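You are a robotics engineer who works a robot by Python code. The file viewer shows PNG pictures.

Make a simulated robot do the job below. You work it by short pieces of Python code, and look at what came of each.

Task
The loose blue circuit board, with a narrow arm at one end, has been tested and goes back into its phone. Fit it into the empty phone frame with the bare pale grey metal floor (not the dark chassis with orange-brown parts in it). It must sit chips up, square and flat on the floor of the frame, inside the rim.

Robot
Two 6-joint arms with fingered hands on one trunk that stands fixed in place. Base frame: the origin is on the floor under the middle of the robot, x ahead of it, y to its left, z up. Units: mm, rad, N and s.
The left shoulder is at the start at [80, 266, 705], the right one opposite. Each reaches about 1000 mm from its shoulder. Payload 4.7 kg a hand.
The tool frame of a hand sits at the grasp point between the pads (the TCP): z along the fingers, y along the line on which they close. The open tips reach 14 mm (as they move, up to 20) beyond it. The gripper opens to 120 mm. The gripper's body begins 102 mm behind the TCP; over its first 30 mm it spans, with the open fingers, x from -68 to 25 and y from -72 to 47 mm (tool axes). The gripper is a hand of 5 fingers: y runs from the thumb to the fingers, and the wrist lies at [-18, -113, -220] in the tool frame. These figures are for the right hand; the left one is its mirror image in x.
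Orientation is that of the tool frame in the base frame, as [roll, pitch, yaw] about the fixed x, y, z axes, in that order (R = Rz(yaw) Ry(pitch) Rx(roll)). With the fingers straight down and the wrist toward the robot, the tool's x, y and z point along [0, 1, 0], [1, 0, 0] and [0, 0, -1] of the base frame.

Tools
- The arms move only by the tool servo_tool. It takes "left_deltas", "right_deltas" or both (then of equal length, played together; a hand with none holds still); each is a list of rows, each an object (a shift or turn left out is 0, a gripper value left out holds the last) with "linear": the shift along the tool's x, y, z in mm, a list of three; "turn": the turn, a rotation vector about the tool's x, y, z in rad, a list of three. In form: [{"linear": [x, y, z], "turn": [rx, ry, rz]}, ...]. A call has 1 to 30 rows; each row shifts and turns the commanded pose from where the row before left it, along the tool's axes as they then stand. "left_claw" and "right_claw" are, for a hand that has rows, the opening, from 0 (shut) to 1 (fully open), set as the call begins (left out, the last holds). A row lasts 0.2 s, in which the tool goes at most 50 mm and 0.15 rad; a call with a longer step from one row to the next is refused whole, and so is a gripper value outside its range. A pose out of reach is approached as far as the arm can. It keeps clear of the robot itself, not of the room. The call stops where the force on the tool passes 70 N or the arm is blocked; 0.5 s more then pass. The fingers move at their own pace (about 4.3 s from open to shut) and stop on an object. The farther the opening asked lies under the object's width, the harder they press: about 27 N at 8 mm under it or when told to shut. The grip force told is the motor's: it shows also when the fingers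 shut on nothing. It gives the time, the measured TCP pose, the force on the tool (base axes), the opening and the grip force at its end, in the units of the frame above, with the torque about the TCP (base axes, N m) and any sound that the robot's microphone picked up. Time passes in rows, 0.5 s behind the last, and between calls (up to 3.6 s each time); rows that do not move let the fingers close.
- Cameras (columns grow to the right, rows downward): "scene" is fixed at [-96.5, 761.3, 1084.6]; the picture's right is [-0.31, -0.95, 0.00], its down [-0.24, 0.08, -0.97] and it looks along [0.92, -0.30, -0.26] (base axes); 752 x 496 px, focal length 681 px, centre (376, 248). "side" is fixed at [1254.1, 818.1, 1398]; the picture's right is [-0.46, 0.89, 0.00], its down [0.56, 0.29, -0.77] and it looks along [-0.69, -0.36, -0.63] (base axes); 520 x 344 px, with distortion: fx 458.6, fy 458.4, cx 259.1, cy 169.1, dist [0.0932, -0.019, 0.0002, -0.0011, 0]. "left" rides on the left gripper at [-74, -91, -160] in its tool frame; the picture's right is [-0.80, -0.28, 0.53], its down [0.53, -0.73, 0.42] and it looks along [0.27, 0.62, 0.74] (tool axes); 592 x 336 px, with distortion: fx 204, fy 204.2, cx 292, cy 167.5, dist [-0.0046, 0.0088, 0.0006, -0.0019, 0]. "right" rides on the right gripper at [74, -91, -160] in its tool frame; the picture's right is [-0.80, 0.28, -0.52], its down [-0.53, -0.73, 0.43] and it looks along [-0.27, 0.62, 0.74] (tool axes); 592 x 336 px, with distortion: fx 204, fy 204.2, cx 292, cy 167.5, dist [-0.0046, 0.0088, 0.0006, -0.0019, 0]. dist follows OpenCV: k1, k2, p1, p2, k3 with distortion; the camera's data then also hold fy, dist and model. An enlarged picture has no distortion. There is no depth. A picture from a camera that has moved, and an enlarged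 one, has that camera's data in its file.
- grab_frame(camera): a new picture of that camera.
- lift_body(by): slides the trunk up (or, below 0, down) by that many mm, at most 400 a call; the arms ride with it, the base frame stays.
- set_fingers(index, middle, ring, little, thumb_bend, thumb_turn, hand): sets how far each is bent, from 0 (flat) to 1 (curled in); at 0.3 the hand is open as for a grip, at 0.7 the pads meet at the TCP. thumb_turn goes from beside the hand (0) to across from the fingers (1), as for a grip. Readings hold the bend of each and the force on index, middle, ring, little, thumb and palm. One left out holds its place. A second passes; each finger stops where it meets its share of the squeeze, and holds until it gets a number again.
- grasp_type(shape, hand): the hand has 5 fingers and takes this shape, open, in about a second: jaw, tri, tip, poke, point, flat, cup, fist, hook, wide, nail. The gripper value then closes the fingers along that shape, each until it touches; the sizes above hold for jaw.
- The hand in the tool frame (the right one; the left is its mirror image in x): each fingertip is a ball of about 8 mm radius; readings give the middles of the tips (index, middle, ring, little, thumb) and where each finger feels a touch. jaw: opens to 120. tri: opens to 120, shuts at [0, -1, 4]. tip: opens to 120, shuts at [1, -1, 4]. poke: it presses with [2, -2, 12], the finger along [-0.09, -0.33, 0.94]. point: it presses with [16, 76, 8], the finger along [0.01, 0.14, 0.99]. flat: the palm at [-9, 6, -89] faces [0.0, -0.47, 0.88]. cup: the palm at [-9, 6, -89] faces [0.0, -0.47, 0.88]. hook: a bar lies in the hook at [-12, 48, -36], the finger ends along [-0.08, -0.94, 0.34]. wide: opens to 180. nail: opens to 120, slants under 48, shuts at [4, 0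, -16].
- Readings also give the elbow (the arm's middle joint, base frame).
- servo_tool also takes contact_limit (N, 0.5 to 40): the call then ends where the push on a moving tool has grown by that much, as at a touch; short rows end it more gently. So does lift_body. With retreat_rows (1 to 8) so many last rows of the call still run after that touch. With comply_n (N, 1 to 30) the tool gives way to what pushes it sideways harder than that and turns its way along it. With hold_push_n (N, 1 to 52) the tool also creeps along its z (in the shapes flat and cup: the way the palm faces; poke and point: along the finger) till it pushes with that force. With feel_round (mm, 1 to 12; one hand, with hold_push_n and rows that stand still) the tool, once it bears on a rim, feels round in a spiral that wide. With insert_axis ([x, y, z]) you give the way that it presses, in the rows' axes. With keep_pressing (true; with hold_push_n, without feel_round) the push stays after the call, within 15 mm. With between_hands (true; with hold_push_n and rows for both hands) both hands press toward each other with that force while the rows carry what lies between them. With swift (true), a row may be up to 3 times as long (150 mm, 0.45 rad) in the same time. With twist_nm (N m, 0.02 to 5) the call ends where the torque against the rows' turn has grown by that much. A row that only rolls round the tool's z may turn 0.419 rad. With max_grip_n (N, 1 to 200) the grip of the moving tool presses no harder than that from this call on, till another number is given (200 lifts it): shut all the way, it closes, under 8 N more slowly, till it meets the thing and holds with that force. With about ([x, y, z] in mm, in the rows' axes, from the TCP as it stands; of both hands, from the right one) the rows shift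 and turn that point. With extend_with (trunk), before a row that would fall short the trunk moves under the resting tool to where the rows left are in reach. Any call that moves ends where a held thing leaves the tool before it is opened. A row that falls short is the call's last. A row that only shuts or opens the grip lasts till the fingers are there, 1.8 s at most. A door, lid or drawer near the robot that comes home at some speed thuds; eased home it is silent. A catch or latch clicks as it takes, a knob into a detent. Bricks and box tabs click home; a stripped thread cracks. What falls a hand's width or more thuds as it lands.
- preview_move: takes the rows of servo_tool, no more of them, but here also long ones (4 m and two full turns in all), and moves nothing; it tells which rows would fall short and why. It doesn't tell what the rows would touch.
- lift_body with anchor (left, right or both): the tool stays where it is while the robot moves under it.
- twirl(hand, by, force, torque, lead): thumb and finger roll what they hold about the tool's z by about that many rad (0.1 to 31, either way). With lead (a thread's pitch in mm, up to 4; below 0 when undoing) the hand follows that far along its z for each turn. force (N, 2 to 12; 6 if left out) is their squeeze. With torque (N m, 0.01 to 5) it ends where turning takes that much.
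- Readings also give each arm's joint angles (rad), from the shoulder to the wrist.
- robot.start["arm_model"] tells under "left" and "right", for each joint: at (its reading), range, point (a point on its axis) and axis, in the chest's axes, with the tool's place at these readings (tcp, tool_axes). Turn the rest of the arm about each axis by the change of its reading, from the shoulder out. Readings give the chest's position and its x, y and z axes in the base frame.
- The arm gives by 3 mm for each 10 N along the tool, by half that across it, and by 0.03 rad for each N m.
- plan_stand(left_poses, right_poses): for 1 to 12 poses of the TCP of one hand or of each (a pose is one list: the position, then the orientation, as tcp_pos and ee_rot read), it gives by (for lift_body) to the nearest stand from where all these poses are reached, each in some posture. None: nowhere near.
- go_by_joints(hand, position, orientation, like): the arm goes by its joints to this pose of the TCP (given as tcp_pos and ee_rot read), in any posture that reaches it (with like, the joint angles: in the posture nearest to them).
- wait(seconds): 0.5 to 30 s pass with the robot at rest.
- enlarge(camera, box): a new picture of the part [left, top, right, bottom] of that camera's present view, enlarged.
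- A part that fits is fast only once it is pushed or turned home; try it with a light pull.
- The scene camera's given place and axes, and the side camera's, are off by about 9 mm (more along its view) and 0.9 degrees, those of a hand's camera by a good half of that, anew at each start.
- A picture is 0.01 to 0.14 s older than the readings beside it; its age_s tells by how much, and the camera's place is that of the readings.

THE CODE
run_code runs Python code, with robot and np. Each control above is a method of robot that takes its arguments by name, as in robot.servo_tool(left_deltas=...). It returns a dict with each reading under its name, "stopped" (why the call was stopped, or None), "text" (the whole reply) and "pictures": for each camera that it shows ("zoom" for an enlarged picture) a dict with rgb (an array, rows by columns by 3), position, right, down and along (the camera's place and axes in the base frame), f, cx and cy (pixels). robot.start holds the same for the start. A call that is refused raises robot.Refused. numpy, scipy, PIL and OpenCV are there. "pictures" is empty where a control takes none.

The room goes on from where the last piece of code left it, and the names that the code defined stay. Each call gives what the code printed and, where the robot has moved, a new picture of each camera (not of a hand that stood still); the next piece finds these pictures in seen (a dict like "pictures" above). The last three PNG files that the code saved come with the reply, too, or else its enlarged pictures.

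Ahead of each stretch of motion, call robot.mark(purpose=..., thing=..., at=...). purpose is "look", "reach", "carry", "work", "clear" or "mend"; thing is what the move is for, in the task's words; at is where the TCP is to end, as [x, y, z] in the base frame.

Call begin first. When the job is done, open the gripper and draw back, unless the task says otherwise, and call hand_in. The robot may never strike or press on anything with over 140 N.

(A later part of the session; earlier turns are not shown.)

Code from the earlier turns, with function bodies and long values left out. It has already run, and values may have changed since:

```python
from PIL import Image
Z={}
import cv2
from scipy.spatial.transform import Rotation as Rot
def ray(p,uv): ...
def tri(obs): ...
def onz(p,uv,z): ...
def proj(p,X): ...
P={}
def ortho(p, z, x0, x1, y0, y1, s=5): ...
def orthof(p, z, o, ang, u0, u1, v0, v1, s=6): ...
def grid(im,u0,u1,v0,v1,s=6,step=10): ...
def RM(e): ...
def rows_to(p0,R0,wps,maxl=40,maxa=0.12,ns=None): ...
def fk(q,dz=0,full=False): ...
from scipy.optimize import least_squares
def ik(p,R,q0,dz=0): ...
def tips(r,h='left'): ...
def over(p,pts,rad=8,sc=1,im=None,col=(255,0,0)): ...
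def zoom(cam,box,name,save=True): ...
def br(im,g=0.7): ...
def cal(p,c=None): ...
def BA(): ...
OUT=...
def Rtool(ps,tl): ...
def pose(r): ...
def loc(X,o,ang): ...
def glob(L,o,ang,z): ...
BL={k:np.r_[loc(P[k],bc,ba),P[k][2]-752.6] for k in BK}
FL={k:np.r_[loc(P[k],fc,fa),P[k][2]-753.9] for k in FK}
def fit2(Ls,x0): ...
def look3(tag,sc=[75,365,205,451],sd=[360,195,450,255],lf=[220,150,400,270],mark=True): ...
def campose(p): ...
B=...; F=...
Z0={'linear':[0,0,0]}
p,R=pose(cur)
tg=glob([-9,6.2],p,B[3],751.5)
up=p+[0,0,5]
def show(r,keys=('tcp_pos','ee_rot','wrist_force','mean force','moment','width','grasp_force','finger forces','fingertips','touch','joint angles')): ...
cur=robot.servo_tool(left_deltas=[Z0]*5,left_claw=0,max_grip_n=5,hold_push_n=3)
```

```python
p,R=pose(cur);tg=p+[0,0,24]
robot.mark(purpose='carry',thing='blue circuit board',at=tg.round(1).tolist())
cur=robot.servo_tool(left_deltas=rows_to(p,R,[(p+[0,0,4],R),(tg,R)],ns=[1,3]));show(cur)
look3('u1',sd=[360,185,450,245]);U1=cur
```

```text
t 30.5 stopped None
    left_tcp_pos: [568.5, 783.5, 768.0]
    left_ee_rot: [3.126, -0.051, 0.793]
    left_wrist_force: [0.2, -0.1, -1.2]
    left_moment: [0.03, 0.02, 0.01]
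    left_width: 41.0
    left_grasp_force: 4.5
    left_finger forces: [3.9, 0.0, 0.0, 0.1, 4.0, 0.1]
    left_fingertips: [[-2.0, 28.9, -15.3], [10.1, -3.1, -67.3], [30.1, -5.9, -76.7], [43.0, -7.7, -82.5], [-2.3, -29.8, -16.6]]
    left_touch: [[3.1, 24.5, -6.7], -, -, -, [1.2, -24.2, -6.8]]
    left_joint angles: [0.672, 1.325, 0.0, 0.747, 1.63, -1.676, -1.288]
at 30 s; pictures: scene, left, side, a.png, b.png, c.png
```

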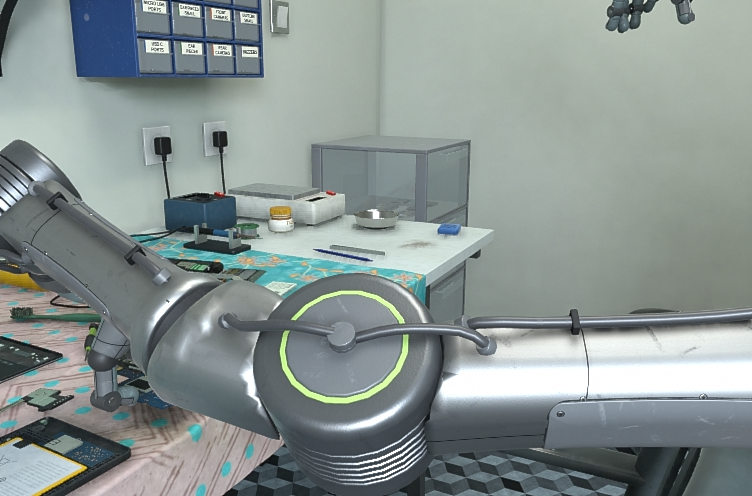

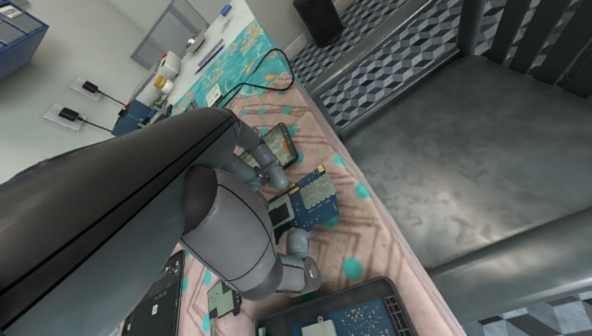

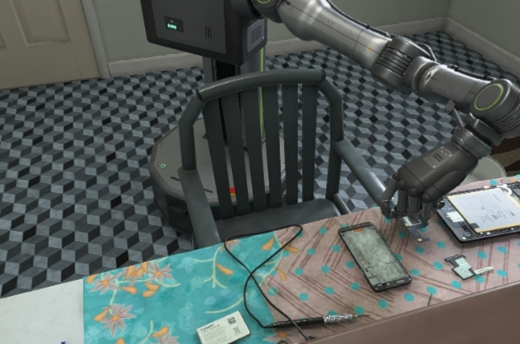

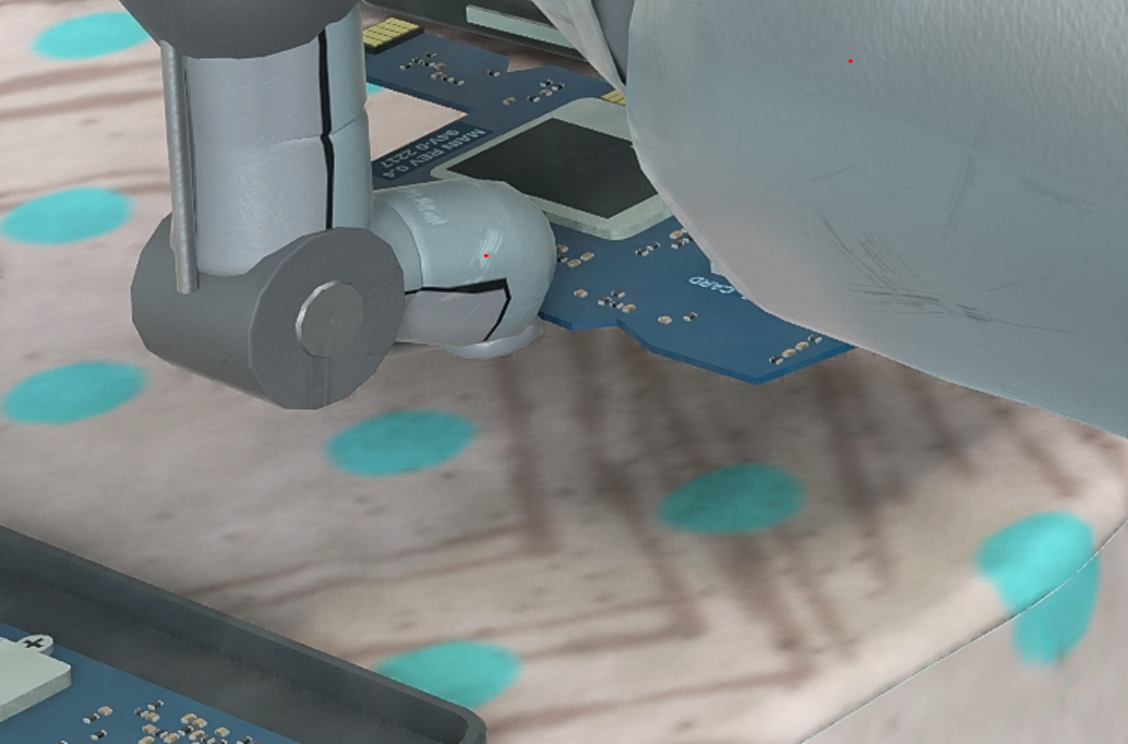

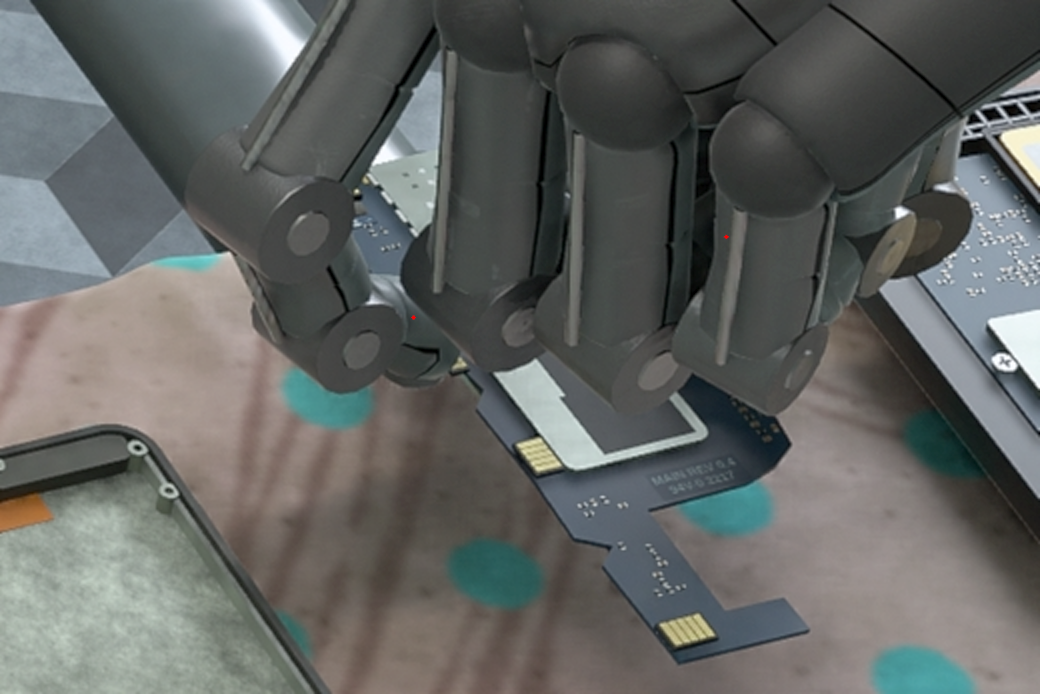

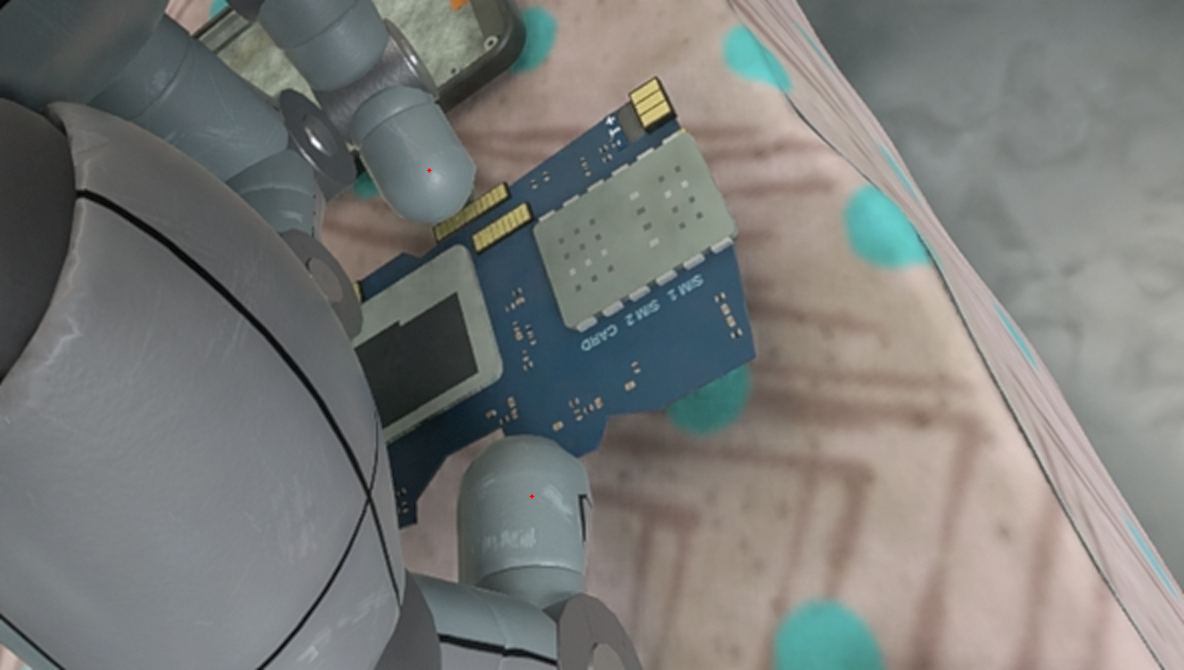

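```python
BL['armR']=np.array([61.8,-21,0])
def pnp(obs,Ls,x0):
    def f(x):
        R=RM(x[3:]);r=[]
        for n,k,uv,sc in obs:
            p=cal(n);X=x[:3]+R@Ls[k];r+=list((proj(p,X)-((np.array(uv)+.5)/sc-.5))*((X-p['position'])@p['along'])/p['f'])
        return np.array(r)
    r=least_squares(f,x0);print('res',r.fun.round(1));return r.x
ob=[('sd_u1','armgold',(688,630),2),('sd_u1','tip1',(807,630),2),('sd_u1','tip2',(787,599),2),('sd_u1','armR',(679,661),2),('l_u1','batgold',(651,100),2),('l_u1','corner',(756,356),2),('sc_u1','corner',(758,378),1.5),('sc_u1','armgold',(384,32),1.5)]
xb=pnp(ob,BL,np.r_[B[:2],776,0,0,B[3]]);print(xb[:3].round(1),np.degrees(xb[3:]).round(2))
p,R=pose(cur);Rb=RM(xb[3:]);Rtb=R.T@Rb;ptb=R.T@(xb[:3]-p);print('board in tool',ptb.round(1),np.degrees(Rot.from_matrix(Rtb).as_euler('xyz')).round(1))
def tool_for(u,v,ztop,pitch,yaw=0):
    Rb=RM([0,np.radians(pitch),F[3]+np.radians(yaw)]);Rt=Rb@Rtb.T
    return glob([u,v],F,F[3],ztop)-Rt@ptb,Rt
pt,Rt=tool_for(-10,-1.8,766,-1.0);print(pt.round(1),np.degrees(Rot.from_matrix(Rt).as_euler('xyz')).round(1))
from scipy.spatial.transform import Slerp
sl=Slerp([0,1],Rot.from_matrix([R,Rt]));wps=[]
for t in np.linspace(0,1,13)[1:]:
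    s=t*t*(3-2*t);w=p+(pt-p)*s;w[2]=p[2]+(pt[2]-p[2])*max(0,(t-.6)/.4);wps.append((w,sl(s).as_matrix()))
rows=rows_to(p,R,wps)
print(robot.preview_move(left_deltas=rows+rows_to(pt,Rt,[(pt-[0,0,12],Rt),(pt+[0,0,30],Rt)]))['text'])
qn=np.array(cur['left_joint angles']);off=p-fk(qn,240)[0];print(ik(pt-off,Rt,qn,240))
```

```text
res [-0.1 -0.1  0.1 -0.  -0.6 -0.1  0.3  0.1 -0.2  0.3  0.1  0.2  0.2 -0.1
 -0.1  0. ]
[575.6 787.7 775.3] [ 4.0e-02 -8.8e-01  4.5e+01]
board in tool [ 8.4  2.2 -6.9] [-179.1   -2.     0.4]
[666.2 738.1 758.7] [179.1  -3.   45.5]
every row is in reach
left fingertips at the last pose, as now bent (base frame): [[686.0, 716.0, 803.0], [668.0, 747.0, 855.0], [680.0, 763.0, 865.0], [688.0, 774.0, 872.0], [643.0, 759.0, 803.0]]
(array([ 0.99759889,  1.13523701,  0.        ,  0.47767165,  1.30127856,
       -1.66607288, -1.35895588]), np.float64(4.294922868959316e-13))
at 30 s; pictures: scene, side
```

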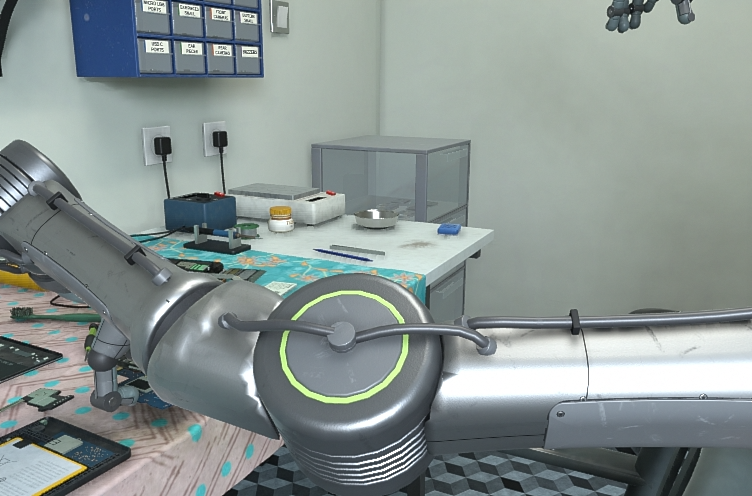

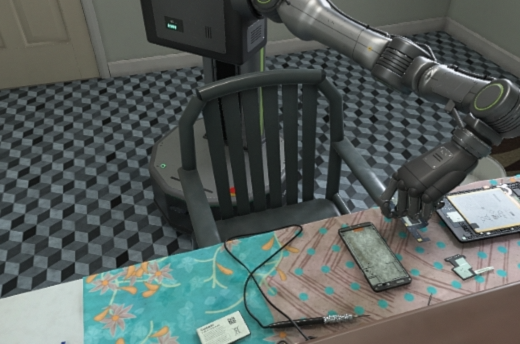

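```python
robot.mark(purpose='carry',thing='blue circuit board',at=[666.2,738.1,750])
cur=robot.servo_tool(left_deltas=rows+[Z0]);show(cur)
look3('c1',sc=[110,320,255,405],sd=[325,215,425,298],lf=[220,140,400,270]);C1=cur
```

```text
t 34.1 stopped None
    left_tcp_pos: [667.1, 739.6, 757.6]
    left_ee_rot: [3.127, -0.048, 0.794]
    left_wrist_force: [0.3, -0.7, -0.6]
    left_moment: [0.02, -0.01, 0.03]
    left_width: 41.0
    left_grasp_force: 5.1
    left_finger forces: [4.0, 0.0, 0.0, 0.0, 3.9, 0.0]
    left_fingertips: [[-2.0, 28.9, -15.3], [10.1, -3.1, -67.3], [30.1, -5.9, -76.7], [43.0, -7.7, -82.5], [-2.3, -29.8, -16.6]]
    left_touch: [[3.3, 24.4, -6.4], -, -, -, [0.6, -23.5, -7.1]]
    left_joint angles: [1.011, 1.134, 0.0, 0.457, 1.29, -1.665, -1.372]
at 34 s; pictures: scene, left, side, a.png, b.png, c.png
```

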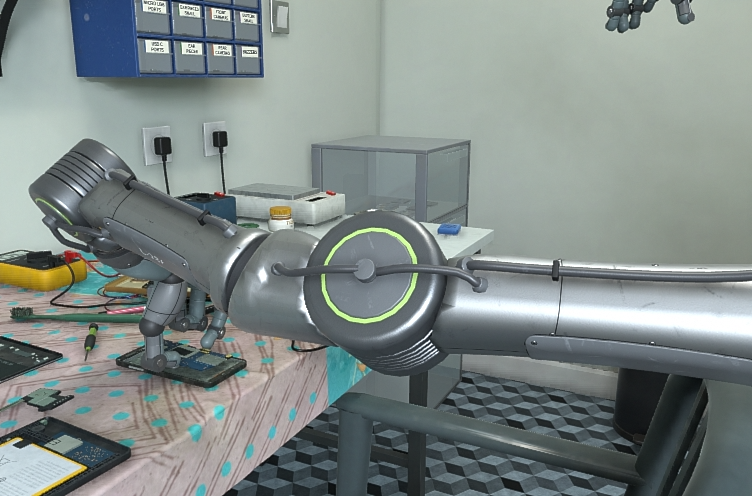

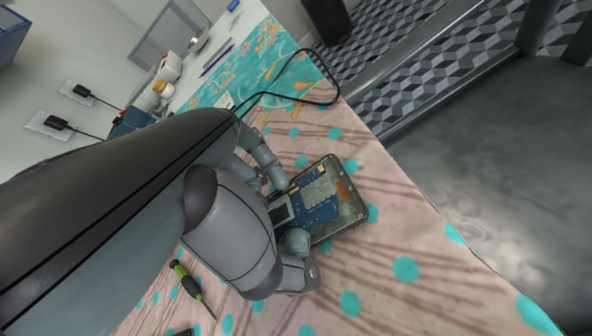

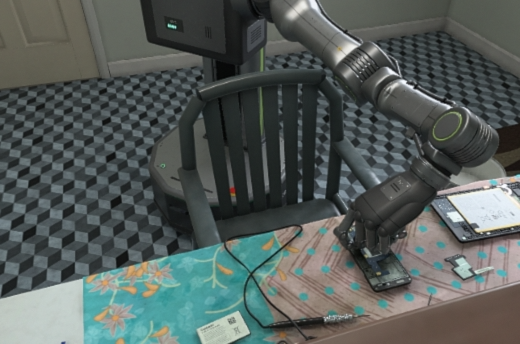

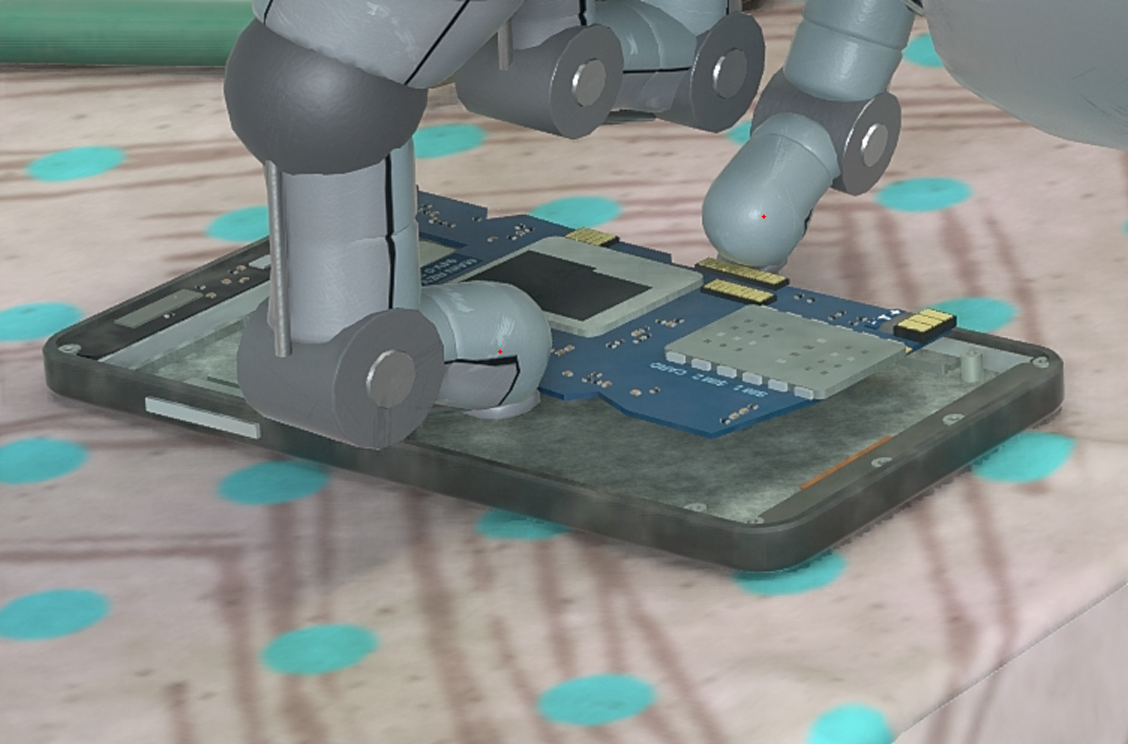

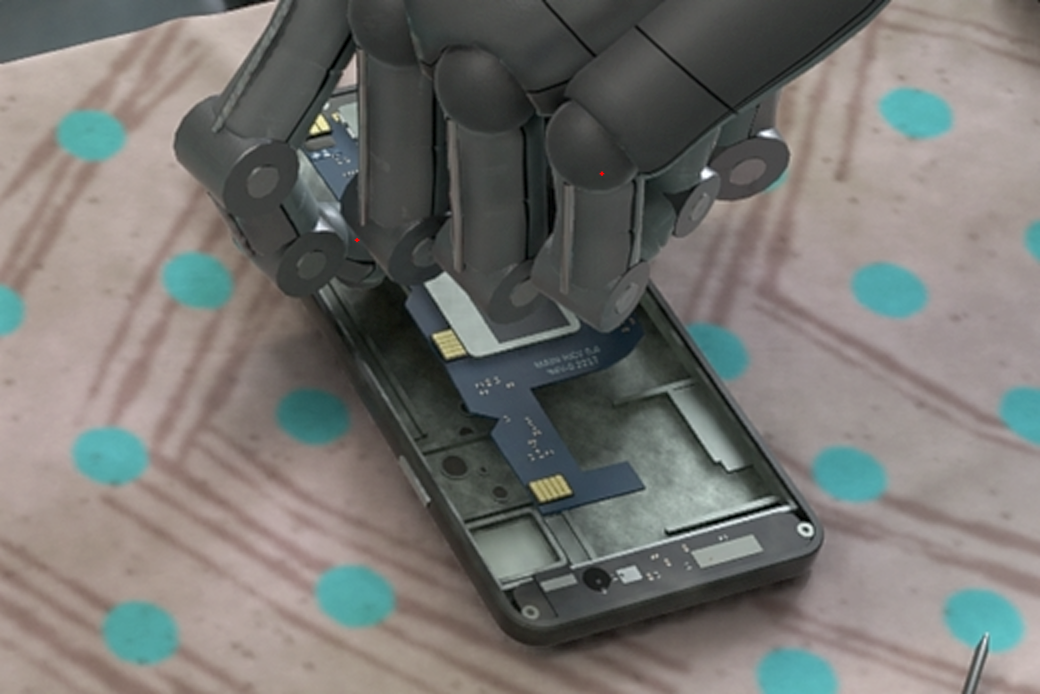

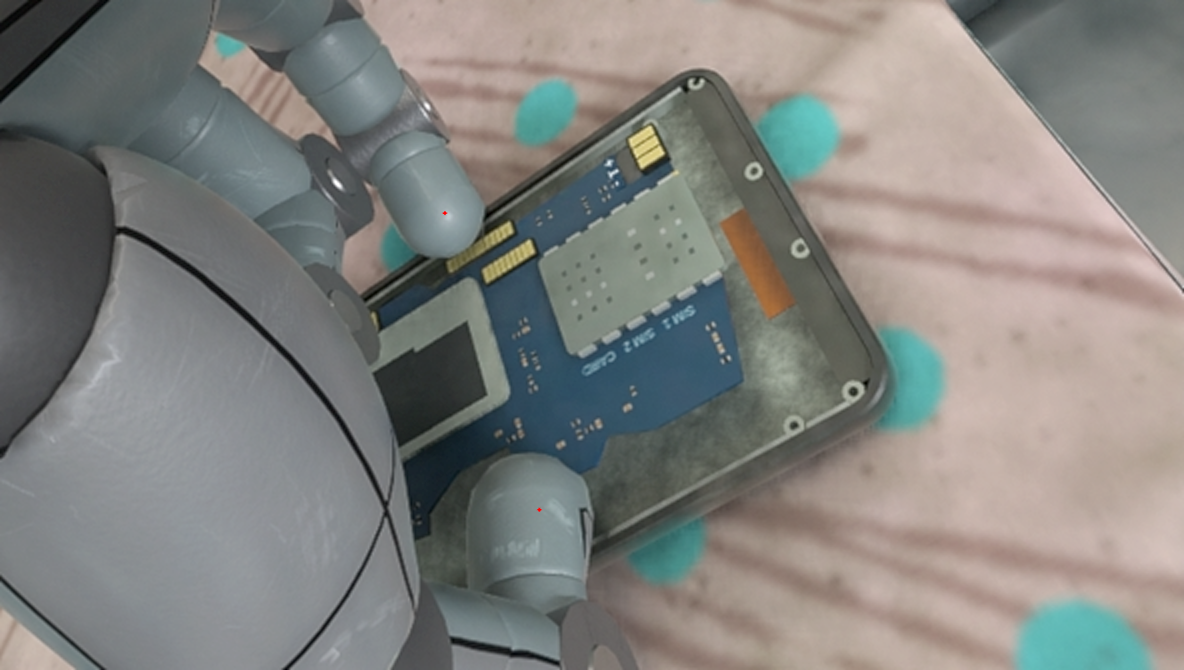

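```python
ob=[('sd_c1','armgold',(551,488),2),('sd_c1','tip1',(645,488),2),('sd_c1','tip2',(629,462),2),('sd_c1','armR',(543,513),2),('sd_c1','smgold',(448,344),2),('sc_c1','corner',(713,432),1.5),('sc_c1','batgold',(924,320),1.5),('sc_c1','smgold',(591,235),1.5)]
xb=pnp(ob,BL,np.r_[F[:2],766,0,0,F[3]])
print('board in frame',loc(xb[:3],F,F[3]).round(1),xb[2].round(1),np.degrees(xb[3:]-[0,0,F[3]]).round(2))
of=[('sd_c1','s1',(805,529),2),('sd_c1','s2',(530,611),2),('sc_c1','s1',(70,348),1.5),('sc_c1','s3',(1041,362),1.5),('sc_c1','s4',(756,520),1.5),('sc_c1','s5',(881,462),1.5)]
xf=pnp(of,FL,np.r_[F[:3],0,0,F[3]]);print('frame',loc(xf[:3],F,F[3]).round(1),xf[2].round(1),np.degrees(xf[3:]-[0,0,F[3]]).round(2))
for k,uv in dict(s3=(696,83),s6=(754,171),s5=(799,248),s4=(853,391)).items():
    print(k,loc(onz(cal('l_c1'),np.array(uv)/2-.25,P[k][2]),F,F[3]).round(1),FL[k].round(1))
for k,uv in dict(batgold=(647,146),corner=(743,381)).items():
    X=xb[:3]+RM(xb[3:])@BL[k];print(k,loc(onz(cal('l_c1'),np.array(uv)/2-.25,X[2]),F,F[3]).round(1),loc(X,F,F[3]).round(1))
print('tips',loc(tips(cur)[[0,4]],F,F[3]))
```

```text
res [-0.1  0.  -0.1 -0.2 -0.3 -0.2  0.2  0.3  0.2  0.  -0.1  0.1  0.1 -0.1
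 -0.1 -0. ]
board in frame [-7.9 -1.4] 766.6 [ 1.05 -1.72 -0.08]
res [ 0.  -0.1 -0.1  0.1 -0.1  0.  -0.1 -0.1 -0.1  0.   0.2  0. ]
frame [-0.1  0.1] 753.6 [ 0.   -0.12  0.05]
s3 [-68.6 -32.3] [-67.9 -31.7   3.8]
s6 [-70.   -9.4] [-69.3  -8.9   4. ]
s5 [-70.1   7.3] [-69.7   8.1   3.9]
s4 [-66.7  31.6] [-66.1  31.7   3.9]
batgold [-57.4 -19.6] [-56.4 -19.4]
corner [-54.6  25.6] [-53.7  25.4]
tips [[-18.85469429 -28.07929871]
 [-19.64811506  30.62893716]]
at 34 s; pictures: none, as the robot has not moved
```

```python
p,R=pose(cur);w1=glob([-1.7,0],p,F[3],p[2]-4);w2=w1-[0,0,8]
robot.mark(purpose='carry',thing='blue circuit board',at=w2.round(1).tolist())
cur=robot.servo_tool(left_deltas=rows_to(p,R,[(w1,R),(w2,R)],ns=[2,9]),contact_limit=1.8);show(cur)
look3('d1',sc=[110,320,255,405],sd=[325,215,425,298],lf=[220,140,400,270]);D1=cur
print('tips',loc(tips(cur)[[0,4]],F,F[3]),tips(cur)[[0,4],2])
```

```text
t 36.2 stopped stopped in row 8 (left hand): the force on the tool changed by as much as was asked; the commanded pose now lies on the row's line, as far along as the tool got
    left_tcp_pos: [665.9, 737.9, 751.9]
    left_ee_rot: [3.128, -0.048, 0.794]
    left_wrist_force: [0.3, -0.6, -0.1]
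    left_moment: [-0.02, 0.0, 0.02]
    left_width: 41.4
    left_grasp_force: 4.9
    left_finger forces: [4.8, 0.0, 0.0, 0.0, 5.3, 0.0]
    left_fingertips: [[-1.6, 29.7, -15.2], [10.1, -3.1, -67.3], [30.1, -5.9, -76.7], [43.0, -7.7, -82.5], [-2.3, -29.8, -16.6]]
    left_touch: [[4.3, 23.7, -8.2], -, -, -, [0.8, -25.2, -6.4]]
    left_joint angles: [0.976, 1.134, 0.0, 0.499, 1.314, -1.658, -1.353]
    stopped in row 8 (left hand): the force on the tool changed by as much as was asked; the commanded pose now lies on the row's line, as far along as the tool got
tips [[-20.49374622 -29.24541977]
 [-21.70023096  30.26033034]] [767.40754433 767.96440906]
at 36 s; pictures: scene, left, side, a.png, b.png, c.png
```

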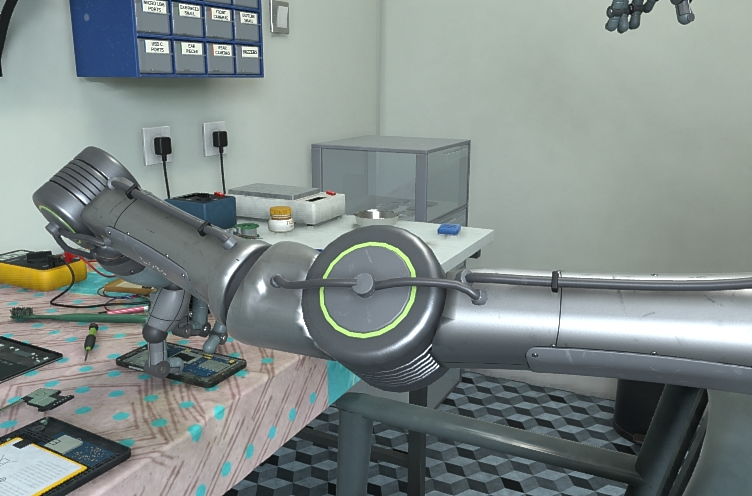

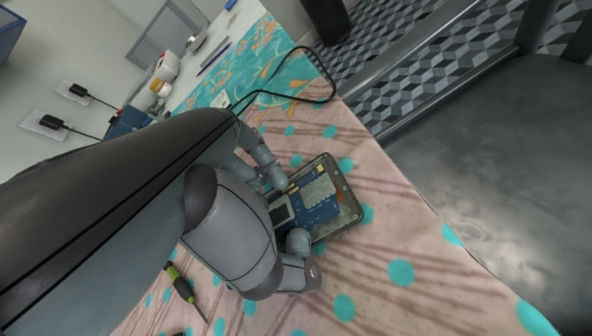

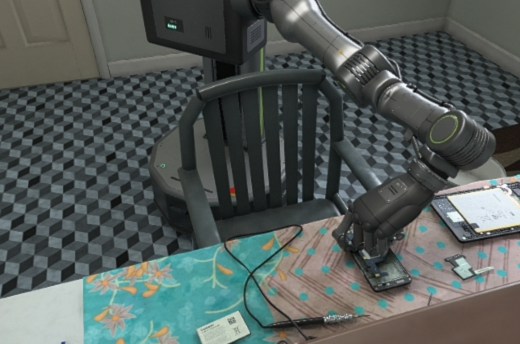

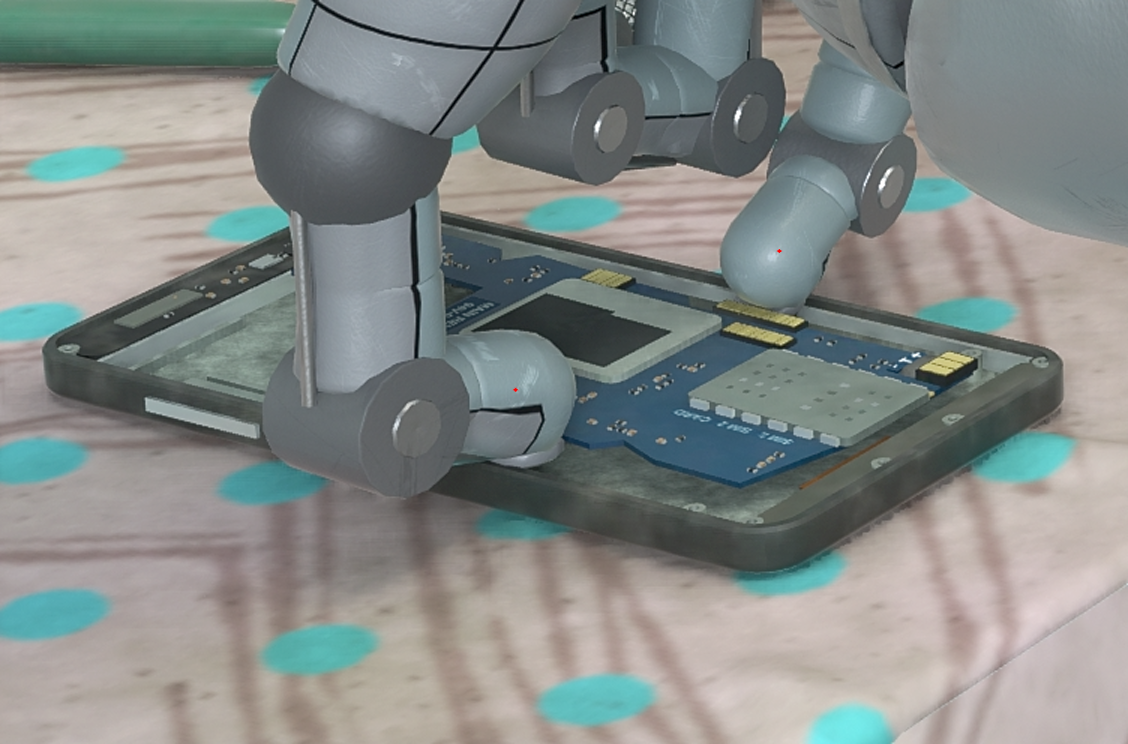

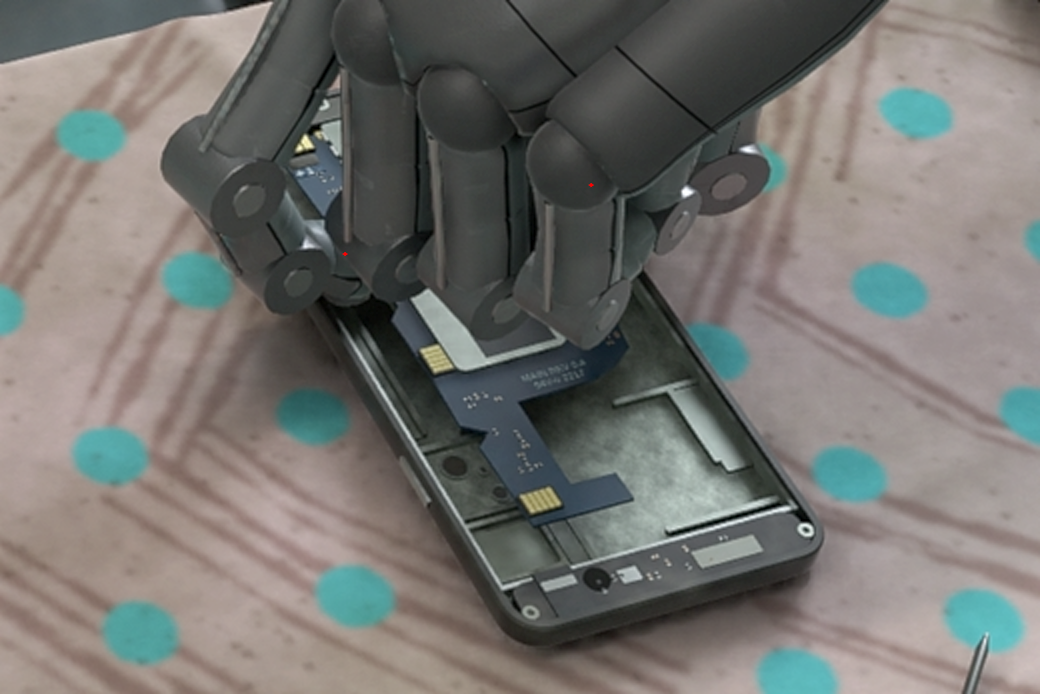

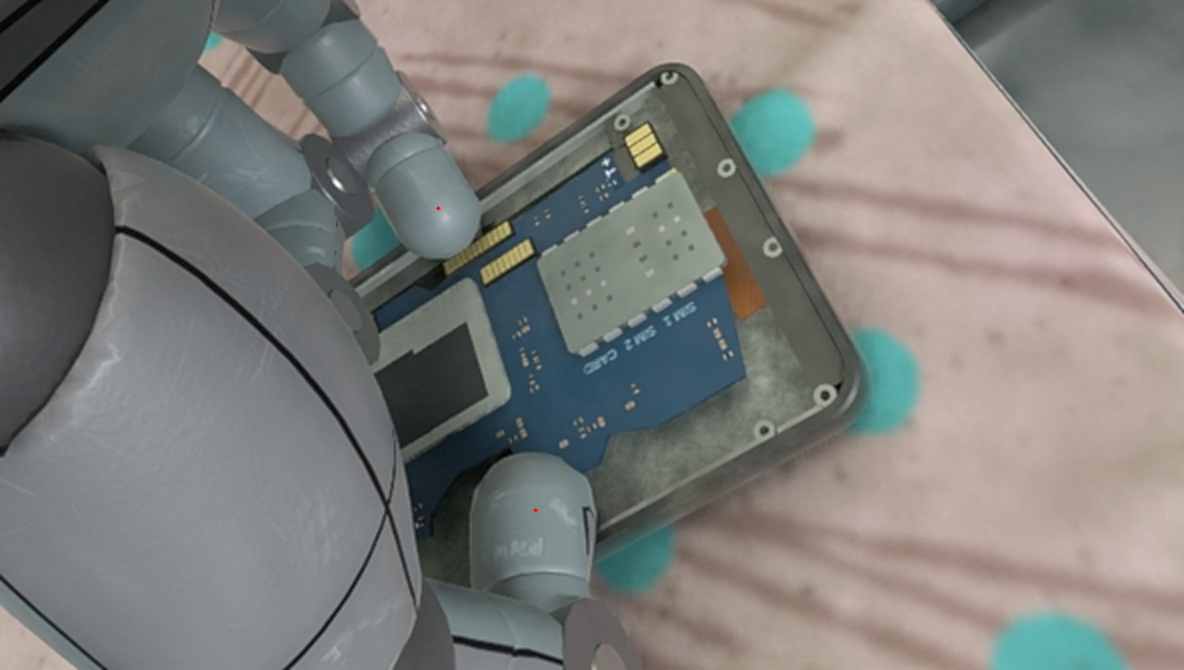

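```python
ob=[('sd_d1','armgold',(540,500),2),('sd_d1','tip1',(634,500),2),('sd_d1','tip2',(617,474),2),('sd_d1','armR',(532,525),2),('sd_d1','smgold',(435,358),2),('sc_d1','corner',(741,482),1.5),('sc_d1','batgold',(946,363),1.5),('sc_d1','smgold',(607,278),1.5)]
xb=pnp(ob,BL,np.r_[F[:2],766,0,0,F[3]])
print('board in frame',loc(xb[:3],F,F[3]).round(1),xb[2].round(1),np.degrees(xb[3:]-[0,0,F[3]]).round(2))
O=loc(xb[:3]+np.c_[OUT,0*OUT[:,0]]@RM(xb[3:]).T,F,F[3]);print(O.min(0),O.max(0))
if O.min(0)[0]>-63 and O.max(0)[0]<56 and O.min(0)[1]>-26.5 and O.max(0)[1]<28:
    robot.mark(purpose='clear',thing='blue circuit board',at=cur['left_tcp_pos'])
    cur=robot.servo_tool(left_deltas=[Z0]*3,left_claw=47/120);show(cur)
    look3('r1',sc=[110,320,255,405],sd=[325,215,425,298],lf=[220,140,400,270]);R1=cur
```

```text
res [ 0.   0.1 -0.3 -0.3 -0.3 -0.1  0.4  0.3  0.3  0.1 -0.1  0.1  0.1 -0.1
  0.  -0. ]
board in frame [-10.5  -2.3] 759.3 [ 0.24 -1.94  0.93]
[-61.32444761 -24.64991589] [51.57626549 24.58447783]
t 37.6 stopped None
    left_tcp_pos: [664.7, 737.1, 751.7]
    left_ee_rot: [3.128, -0.048, 0.794]
    left_wrist_force: [0.9, -0.5, 2.0]
    left_mean force: [0.39, -0.5, 1.59]
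    left_moment: [0.04, 0.05, -0.05]
    left_width: 48.4
    left_grasp_force: 0.1
    left_finger forces: [0.1, 0.1, 0.0, 0.0, 2.0, 0.0]
    left_fingertips: [[-2.4, 31.9, -15.3], [10.1, -3.1, -67.3], [30.1, -5.9, -76.7], [43.0, -7.7, -82.5], [-2.1, -34.4, -15.9]]
    left_touch: [-, -, -, -, [-2.1, -33.9, -7.0]]
    left_joint angles: [0.969, 1.134, 0.0, 0.508, 1.319, -1.658, -1.346]
at 38 s; pictures: scene, left, side, a.png, b.png, c.png
```

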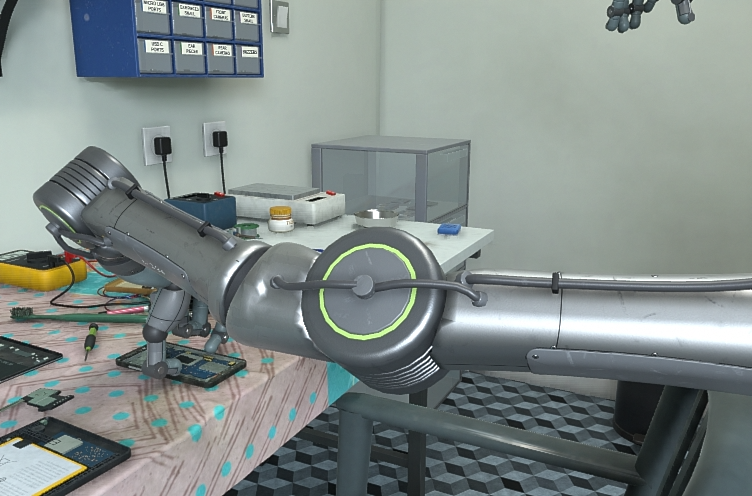

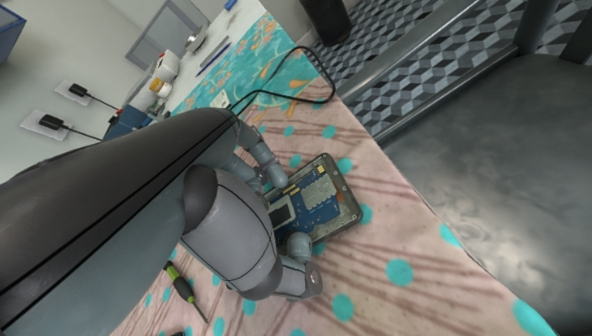

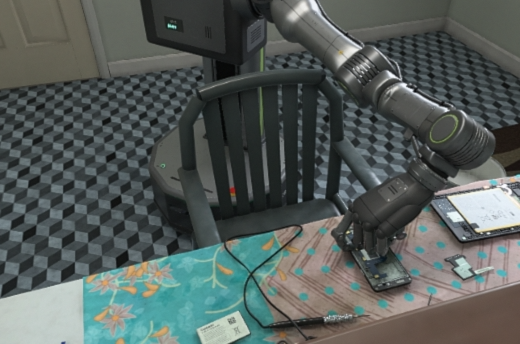

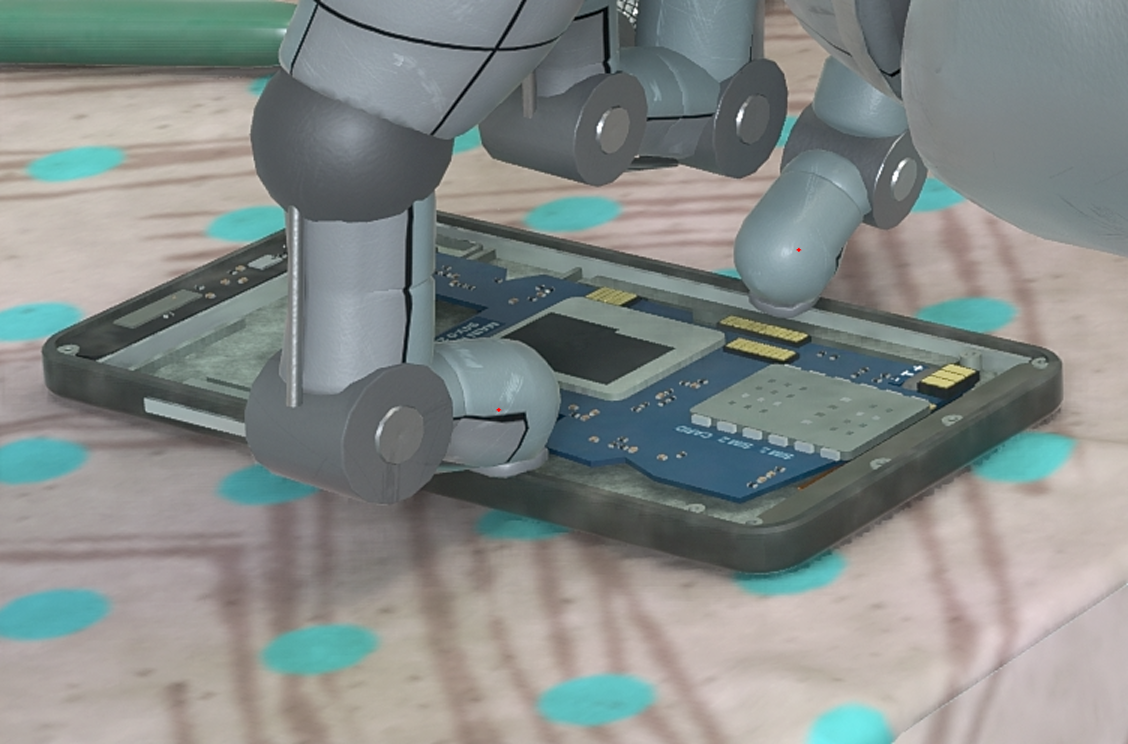

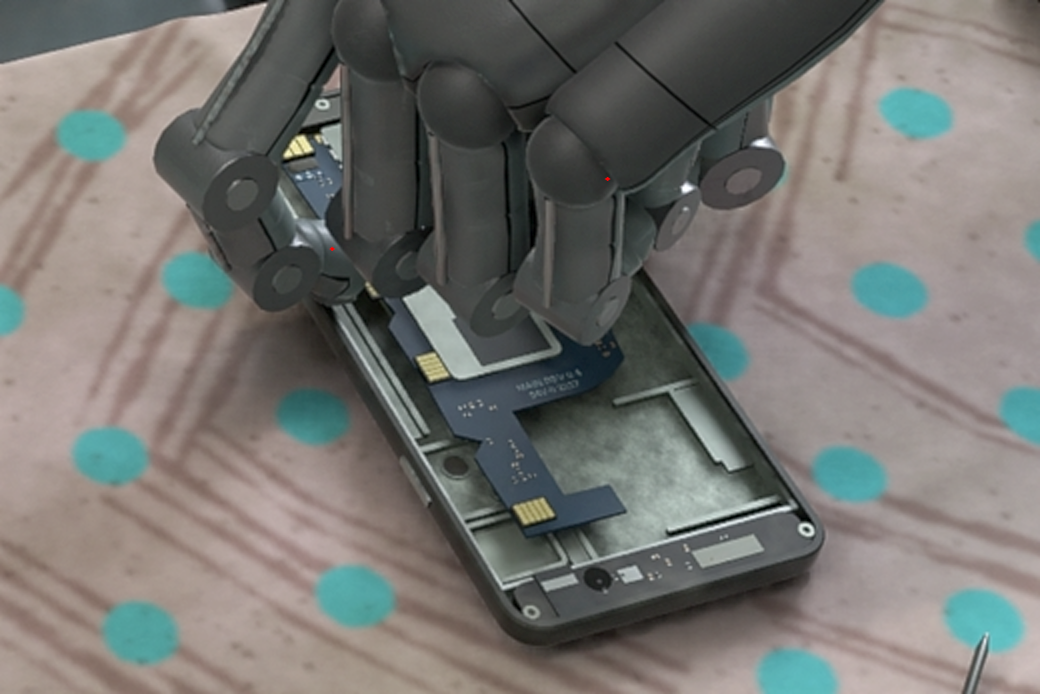

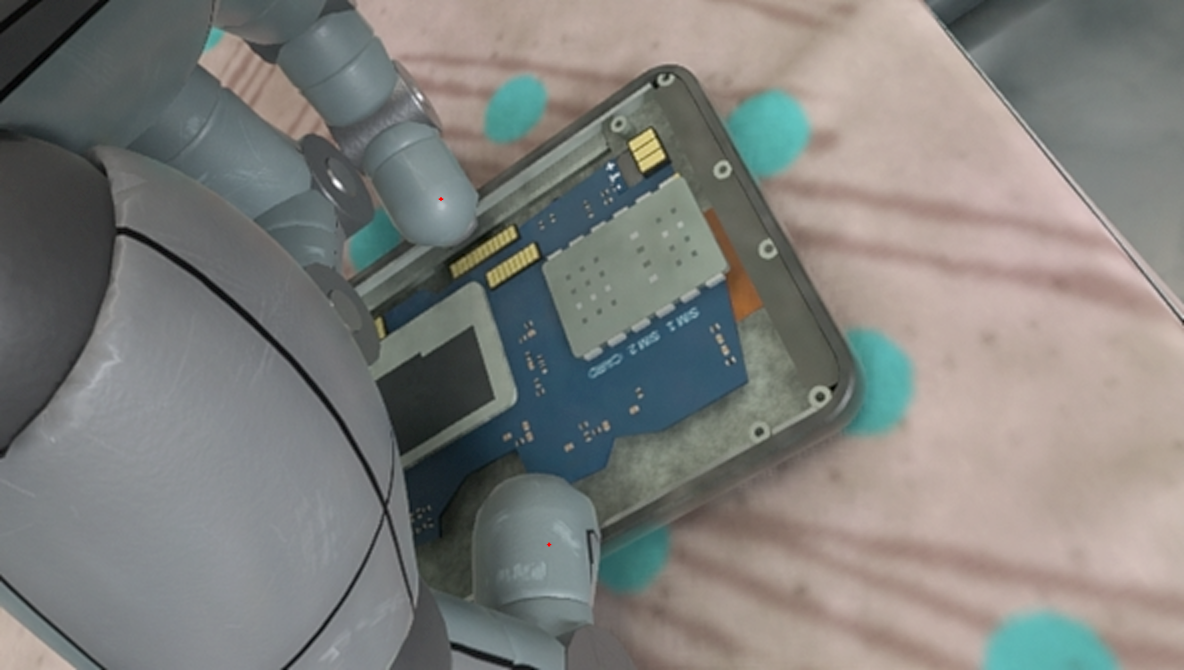

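```python
ob=[('sd_r1','armgold',(533,511),2),('sd_r1','tip1',(626,511),2),('sd_r1','tip2',(610,485),2),('sd_r1','armR',(525,536),2),('sd_r1','smgold',(431,367),2),('sc_r1','corner',(742,498),1.5),('sc_r1','batgold',(947,376),1.5),('sc_r1','smgold',(611,296),1.5)]
xb=pnp(ob,BL,np.r_[F[:2],756,0,0,F[3]])
print('board in frame',loc(xb[:3],F,F[3]).round(1),xb[2].round(1),np.degrees(xb[3:]-[0,0,F[3]]).round(2))
W=xb[:3]+np.c_[OUT,0*OUT[:,0]]@RM(xb[3:]).T;O=loc(W,F,F[3]);print(O.min(0),O.max(0),W[:,2].min(),W[:,2].max())
print('board on table',B[2],'frame ref',F[2],{k:P[k][2].round(1) for k in P})
# cloth height from dots seen by both cameras
for uv in [(80,163),(965,315),(572,213),(270,483),(320,648)]:
    X=onz(cal('sc_r1'),np.array(uv)/1.5,750);print(uv,X.round(1),(proj(cal('sd_r1'),X)*2).round())
```

```text
res [ 0.   0.  -0.2 -0.1 -0.3 -0.   0.4  0.2  0.2 -0.  -0.2  0.   0.3  0.
  0.1 -0.1]
board in frame [-10.8  -2.5] 756.4 [-0.07 -1.11  0.46]
[-61.66042089 -24.56636303] [51.20237459 24.50006682] 755.4532205675716 757.6781114801569
board on table 752.1889466201998 frame ref 753.4146171275955 {'armgold': np.float64(753.5), 'batgold': np.float64(753.8), 'smgold': np.float64(753.4), 'corner': np.float64(752.2), 'tip1': np.float64(752.2), 'tip2': np.float64(752.2), 's1': np.float64(757.5), 's2': np.float64(757.4), 's3': np.float64(757.2), 's4': np.float64(757.3), 'fl1': np.float64(753.8), 'fl2': np.float64(753.8), 'fl3': np.float64(753.9), 'fl4': np.float64(753.8), 's5': np.float64(757.3), 's6': np.float64(757.3), 'b2': np.float64(752.1)}
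(80, 163) [805.6 821.7 750. ] [674. 958.]
(965, 315) [692.5 687.  750. ] [197. 283.]
(572, 213) [756.2 743.6 750. ] [353. 598.]
(270, 483) [661.3 791.7 750. ] [712. 357.]
(320, 648) [603.4 785.5 750. ] [751. 167.]
at 38 s; pictures: none, as the robot has not moved
```

```python
def gray(im): return cv2.cvtColor(im,cv2.COLOR_RGB2GRAY).astype(np.float32)
def hp(im,a=2,b=12): return cv2.GaussianBlur(im,(0,0),a)-cv2.GaussianBlur(im,(0,0),b)
def match(n1,n2,o,ang,u,v,z,hu,hv,s=8,m=3,ch=None):
    g=(lambda im:im[...,ch].astype(np.float32)) if ch is not None else gray
    A=hp(g(orthof(cal(n1),z,o,ang,u-hu-m,u+hu+m,v-hv-m,v+hv+m,s)))[m*s:-m*s,m*s:-m*s]
    Bm=hp(g(orthof(cal(n2),z,o,ang,u-hu-m,u+hu+m,v-hv-m,v+hv+m,s)))
    c=cv2.matchTemplate(Bm,A,cv2.TM_CCOEFF_NORMED);c2=cv2.resize(c,None,fx=5,fy=5,interpolation=cv2.INTER_CUBIC)
    i,j=np.unravel_index(c2.argmax(),c2.shape);du=-((i-2)/5-m*s)/s;dv=-((j-2)/5-m*s)/s
    X,e=tri([(cal(n1),proj(cal(n1),glob([u,v],o,ang,z))),(cal(n2),proj(cal(n2),glob([u+du,v+dv],o,ang,z)))])
    return np.r_[loc(X,o,ang),X[2],e[0],c2.max()].round(2)
print('cloth near board')
for u,v in [(14,28),(-26,-22),(17,-21),(60,30)]: print(match('sc1','sd1',B,B[3],u,v,749.6,9,9,ch=0))
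print('cloth near frame')
for X in [(692.5,687),(756.2,743.6),(661.3,791.7)]:
    u,v=loc(np.array(X),F,F[3]);print(match('sc_r1','sd_r1',F,F[3],round(u),round(v),749.6,8,8,ch=0))
print('floor')
for u,v in [(-45,0),(-25,0),(-5,0),(10,5),(38,8)]: print(match('sc_frame','sd_frame',F,F[3],u,v,753.2,9,10))
print('board on table')
for u,v,hu,hv,z in [(45,-14,5,4,752.5),(29,-14,3,5,752.5),(28,3,3,8,752.3),(17,-18.5,4,3,753.4),(8,0,13,9,753.8),(-48,-18,3,4,753.8),(-45,20,3,5,752.5)]: print(match('sc_board','sd_board',B,B[3],u,v,z,hu,hv))
zoom('scene',[130,330,250,398],'sc_r2',False);zoom('side',[335,222,421,279],'sd_r2',False);zoom('side',[345,245,425,298],'sd_r3',False)
print('board in frame')
for u,v,hu,hv,z in [(45,-14,5,4,757.5),(29,-14,3,5,757.3),(17,-18.5,4,3,758),(-48,-18,3,4,757.2)]: print(match('sc_r2','sd_r2',xb,xb[5],u,v,z,hu,hv))
Image.fromarray(br(over(Z['sc_r2'],[],sc=1.8),.7)).save('a.png');Image.fromarray(br(over(Z['sd_r3'],[],sc=2.4),.7)).save('b.png')
Image.fromarray(br(cv2.resize(Z['sc_frame']['rgb'][105:290,60:420],None,fx=3.5,fy=3.5,interpolation=cv2.INTER_CUBIC),.8)).save('c.png')
```

```text
cloth near board
[1.2470e+01 2.9250e+01 7.5061e+02 8.0000e-02 6.9000e-01]
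[-2.4120e+01 -2.3660e+01  7.4839e+02  2.2000e-01  4.3000e-01]
[ 1.8140e+01 -2.1620e+01  7.4904e+02  3.4000e-01  1.5000e-01]
[5.8360e+01 3.1150e+01 7.5056e+02 1.5000e-01 4.8000e-01]
cloth near frame
[-3.7280e+01 -5.3520e+01  7.5047e+02  7.0000e-02  4.8000e-01]
[ 4.7960e+01 -5.8910e+01  7.5023e+02  2.0000e-02  9.2000e-01]
[1.4270e+01 4.3750e+01 7.5071e+02 8.0000e-02 5.8000e-01]
floor
[-4.547e+01  2.900e-01  7.535e+02  1.800e-01  9.700e-01]
[-2.5560e+01  3.8000e-01  7.5355e+02  1.7000e-01  9.7000e-01]
[-5.6000e+00  4.5000e-01  7.5357e+02  1.4000e-01  9.8000e-01]
[9.3100e+00 5.5500e+00 7.5362e+02 1.3000e-01 9.8000e-01]
[3.7210e+01 8.6600e+00 7.5367e+02 8.0000e-02 9.8000e-01]
board on table
[ 4.431e+01 -1.358e+01  7.529e+02  1.600e-01  7.200e-01]
[ 2.8450e+01 -1.3660e+01  7.5283e+02  1.3000e-01  7.1000e-01]
[2.7480e+01 3.3000e+00 7.5261e+02 1.3000e-01 9.0000e-01]
[ 1.6700e+01 -1.8290e+01  7.5361e+02  7.0000e-02  8.6000e-01]
[ 7.9000e+00 -1.5000e-01  7.5382e+02  1.9000e-01  9.8000e-01]
[-4.8530e+01 -1.7680e+01  7.5416e+02  1.9000e-01  7.9000e-01]
[-4.5450e+01  2.0110e+01  7.5276e+02  2.6000e-01  7.3000e-01]
board in frame
[ 4.4500e+01 -1.3680e+01  7.5778e+02  1.5000e-01  3.0000e-01]
[ 2.8790e+01 -1.3830e+01  7.5745e+02  5.0000e-02  5.9000e-01]
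[ 1.6910e+01 -1.8420e+01  7.5809e+02  2.0000e-02  8.6000e-01]
[-4.8730e+01 -1.7240e+01  7.5771e+02  1.0000e-01  6.3000e-01]
at 38 s; pictures: a.png, b.png, c.png
```

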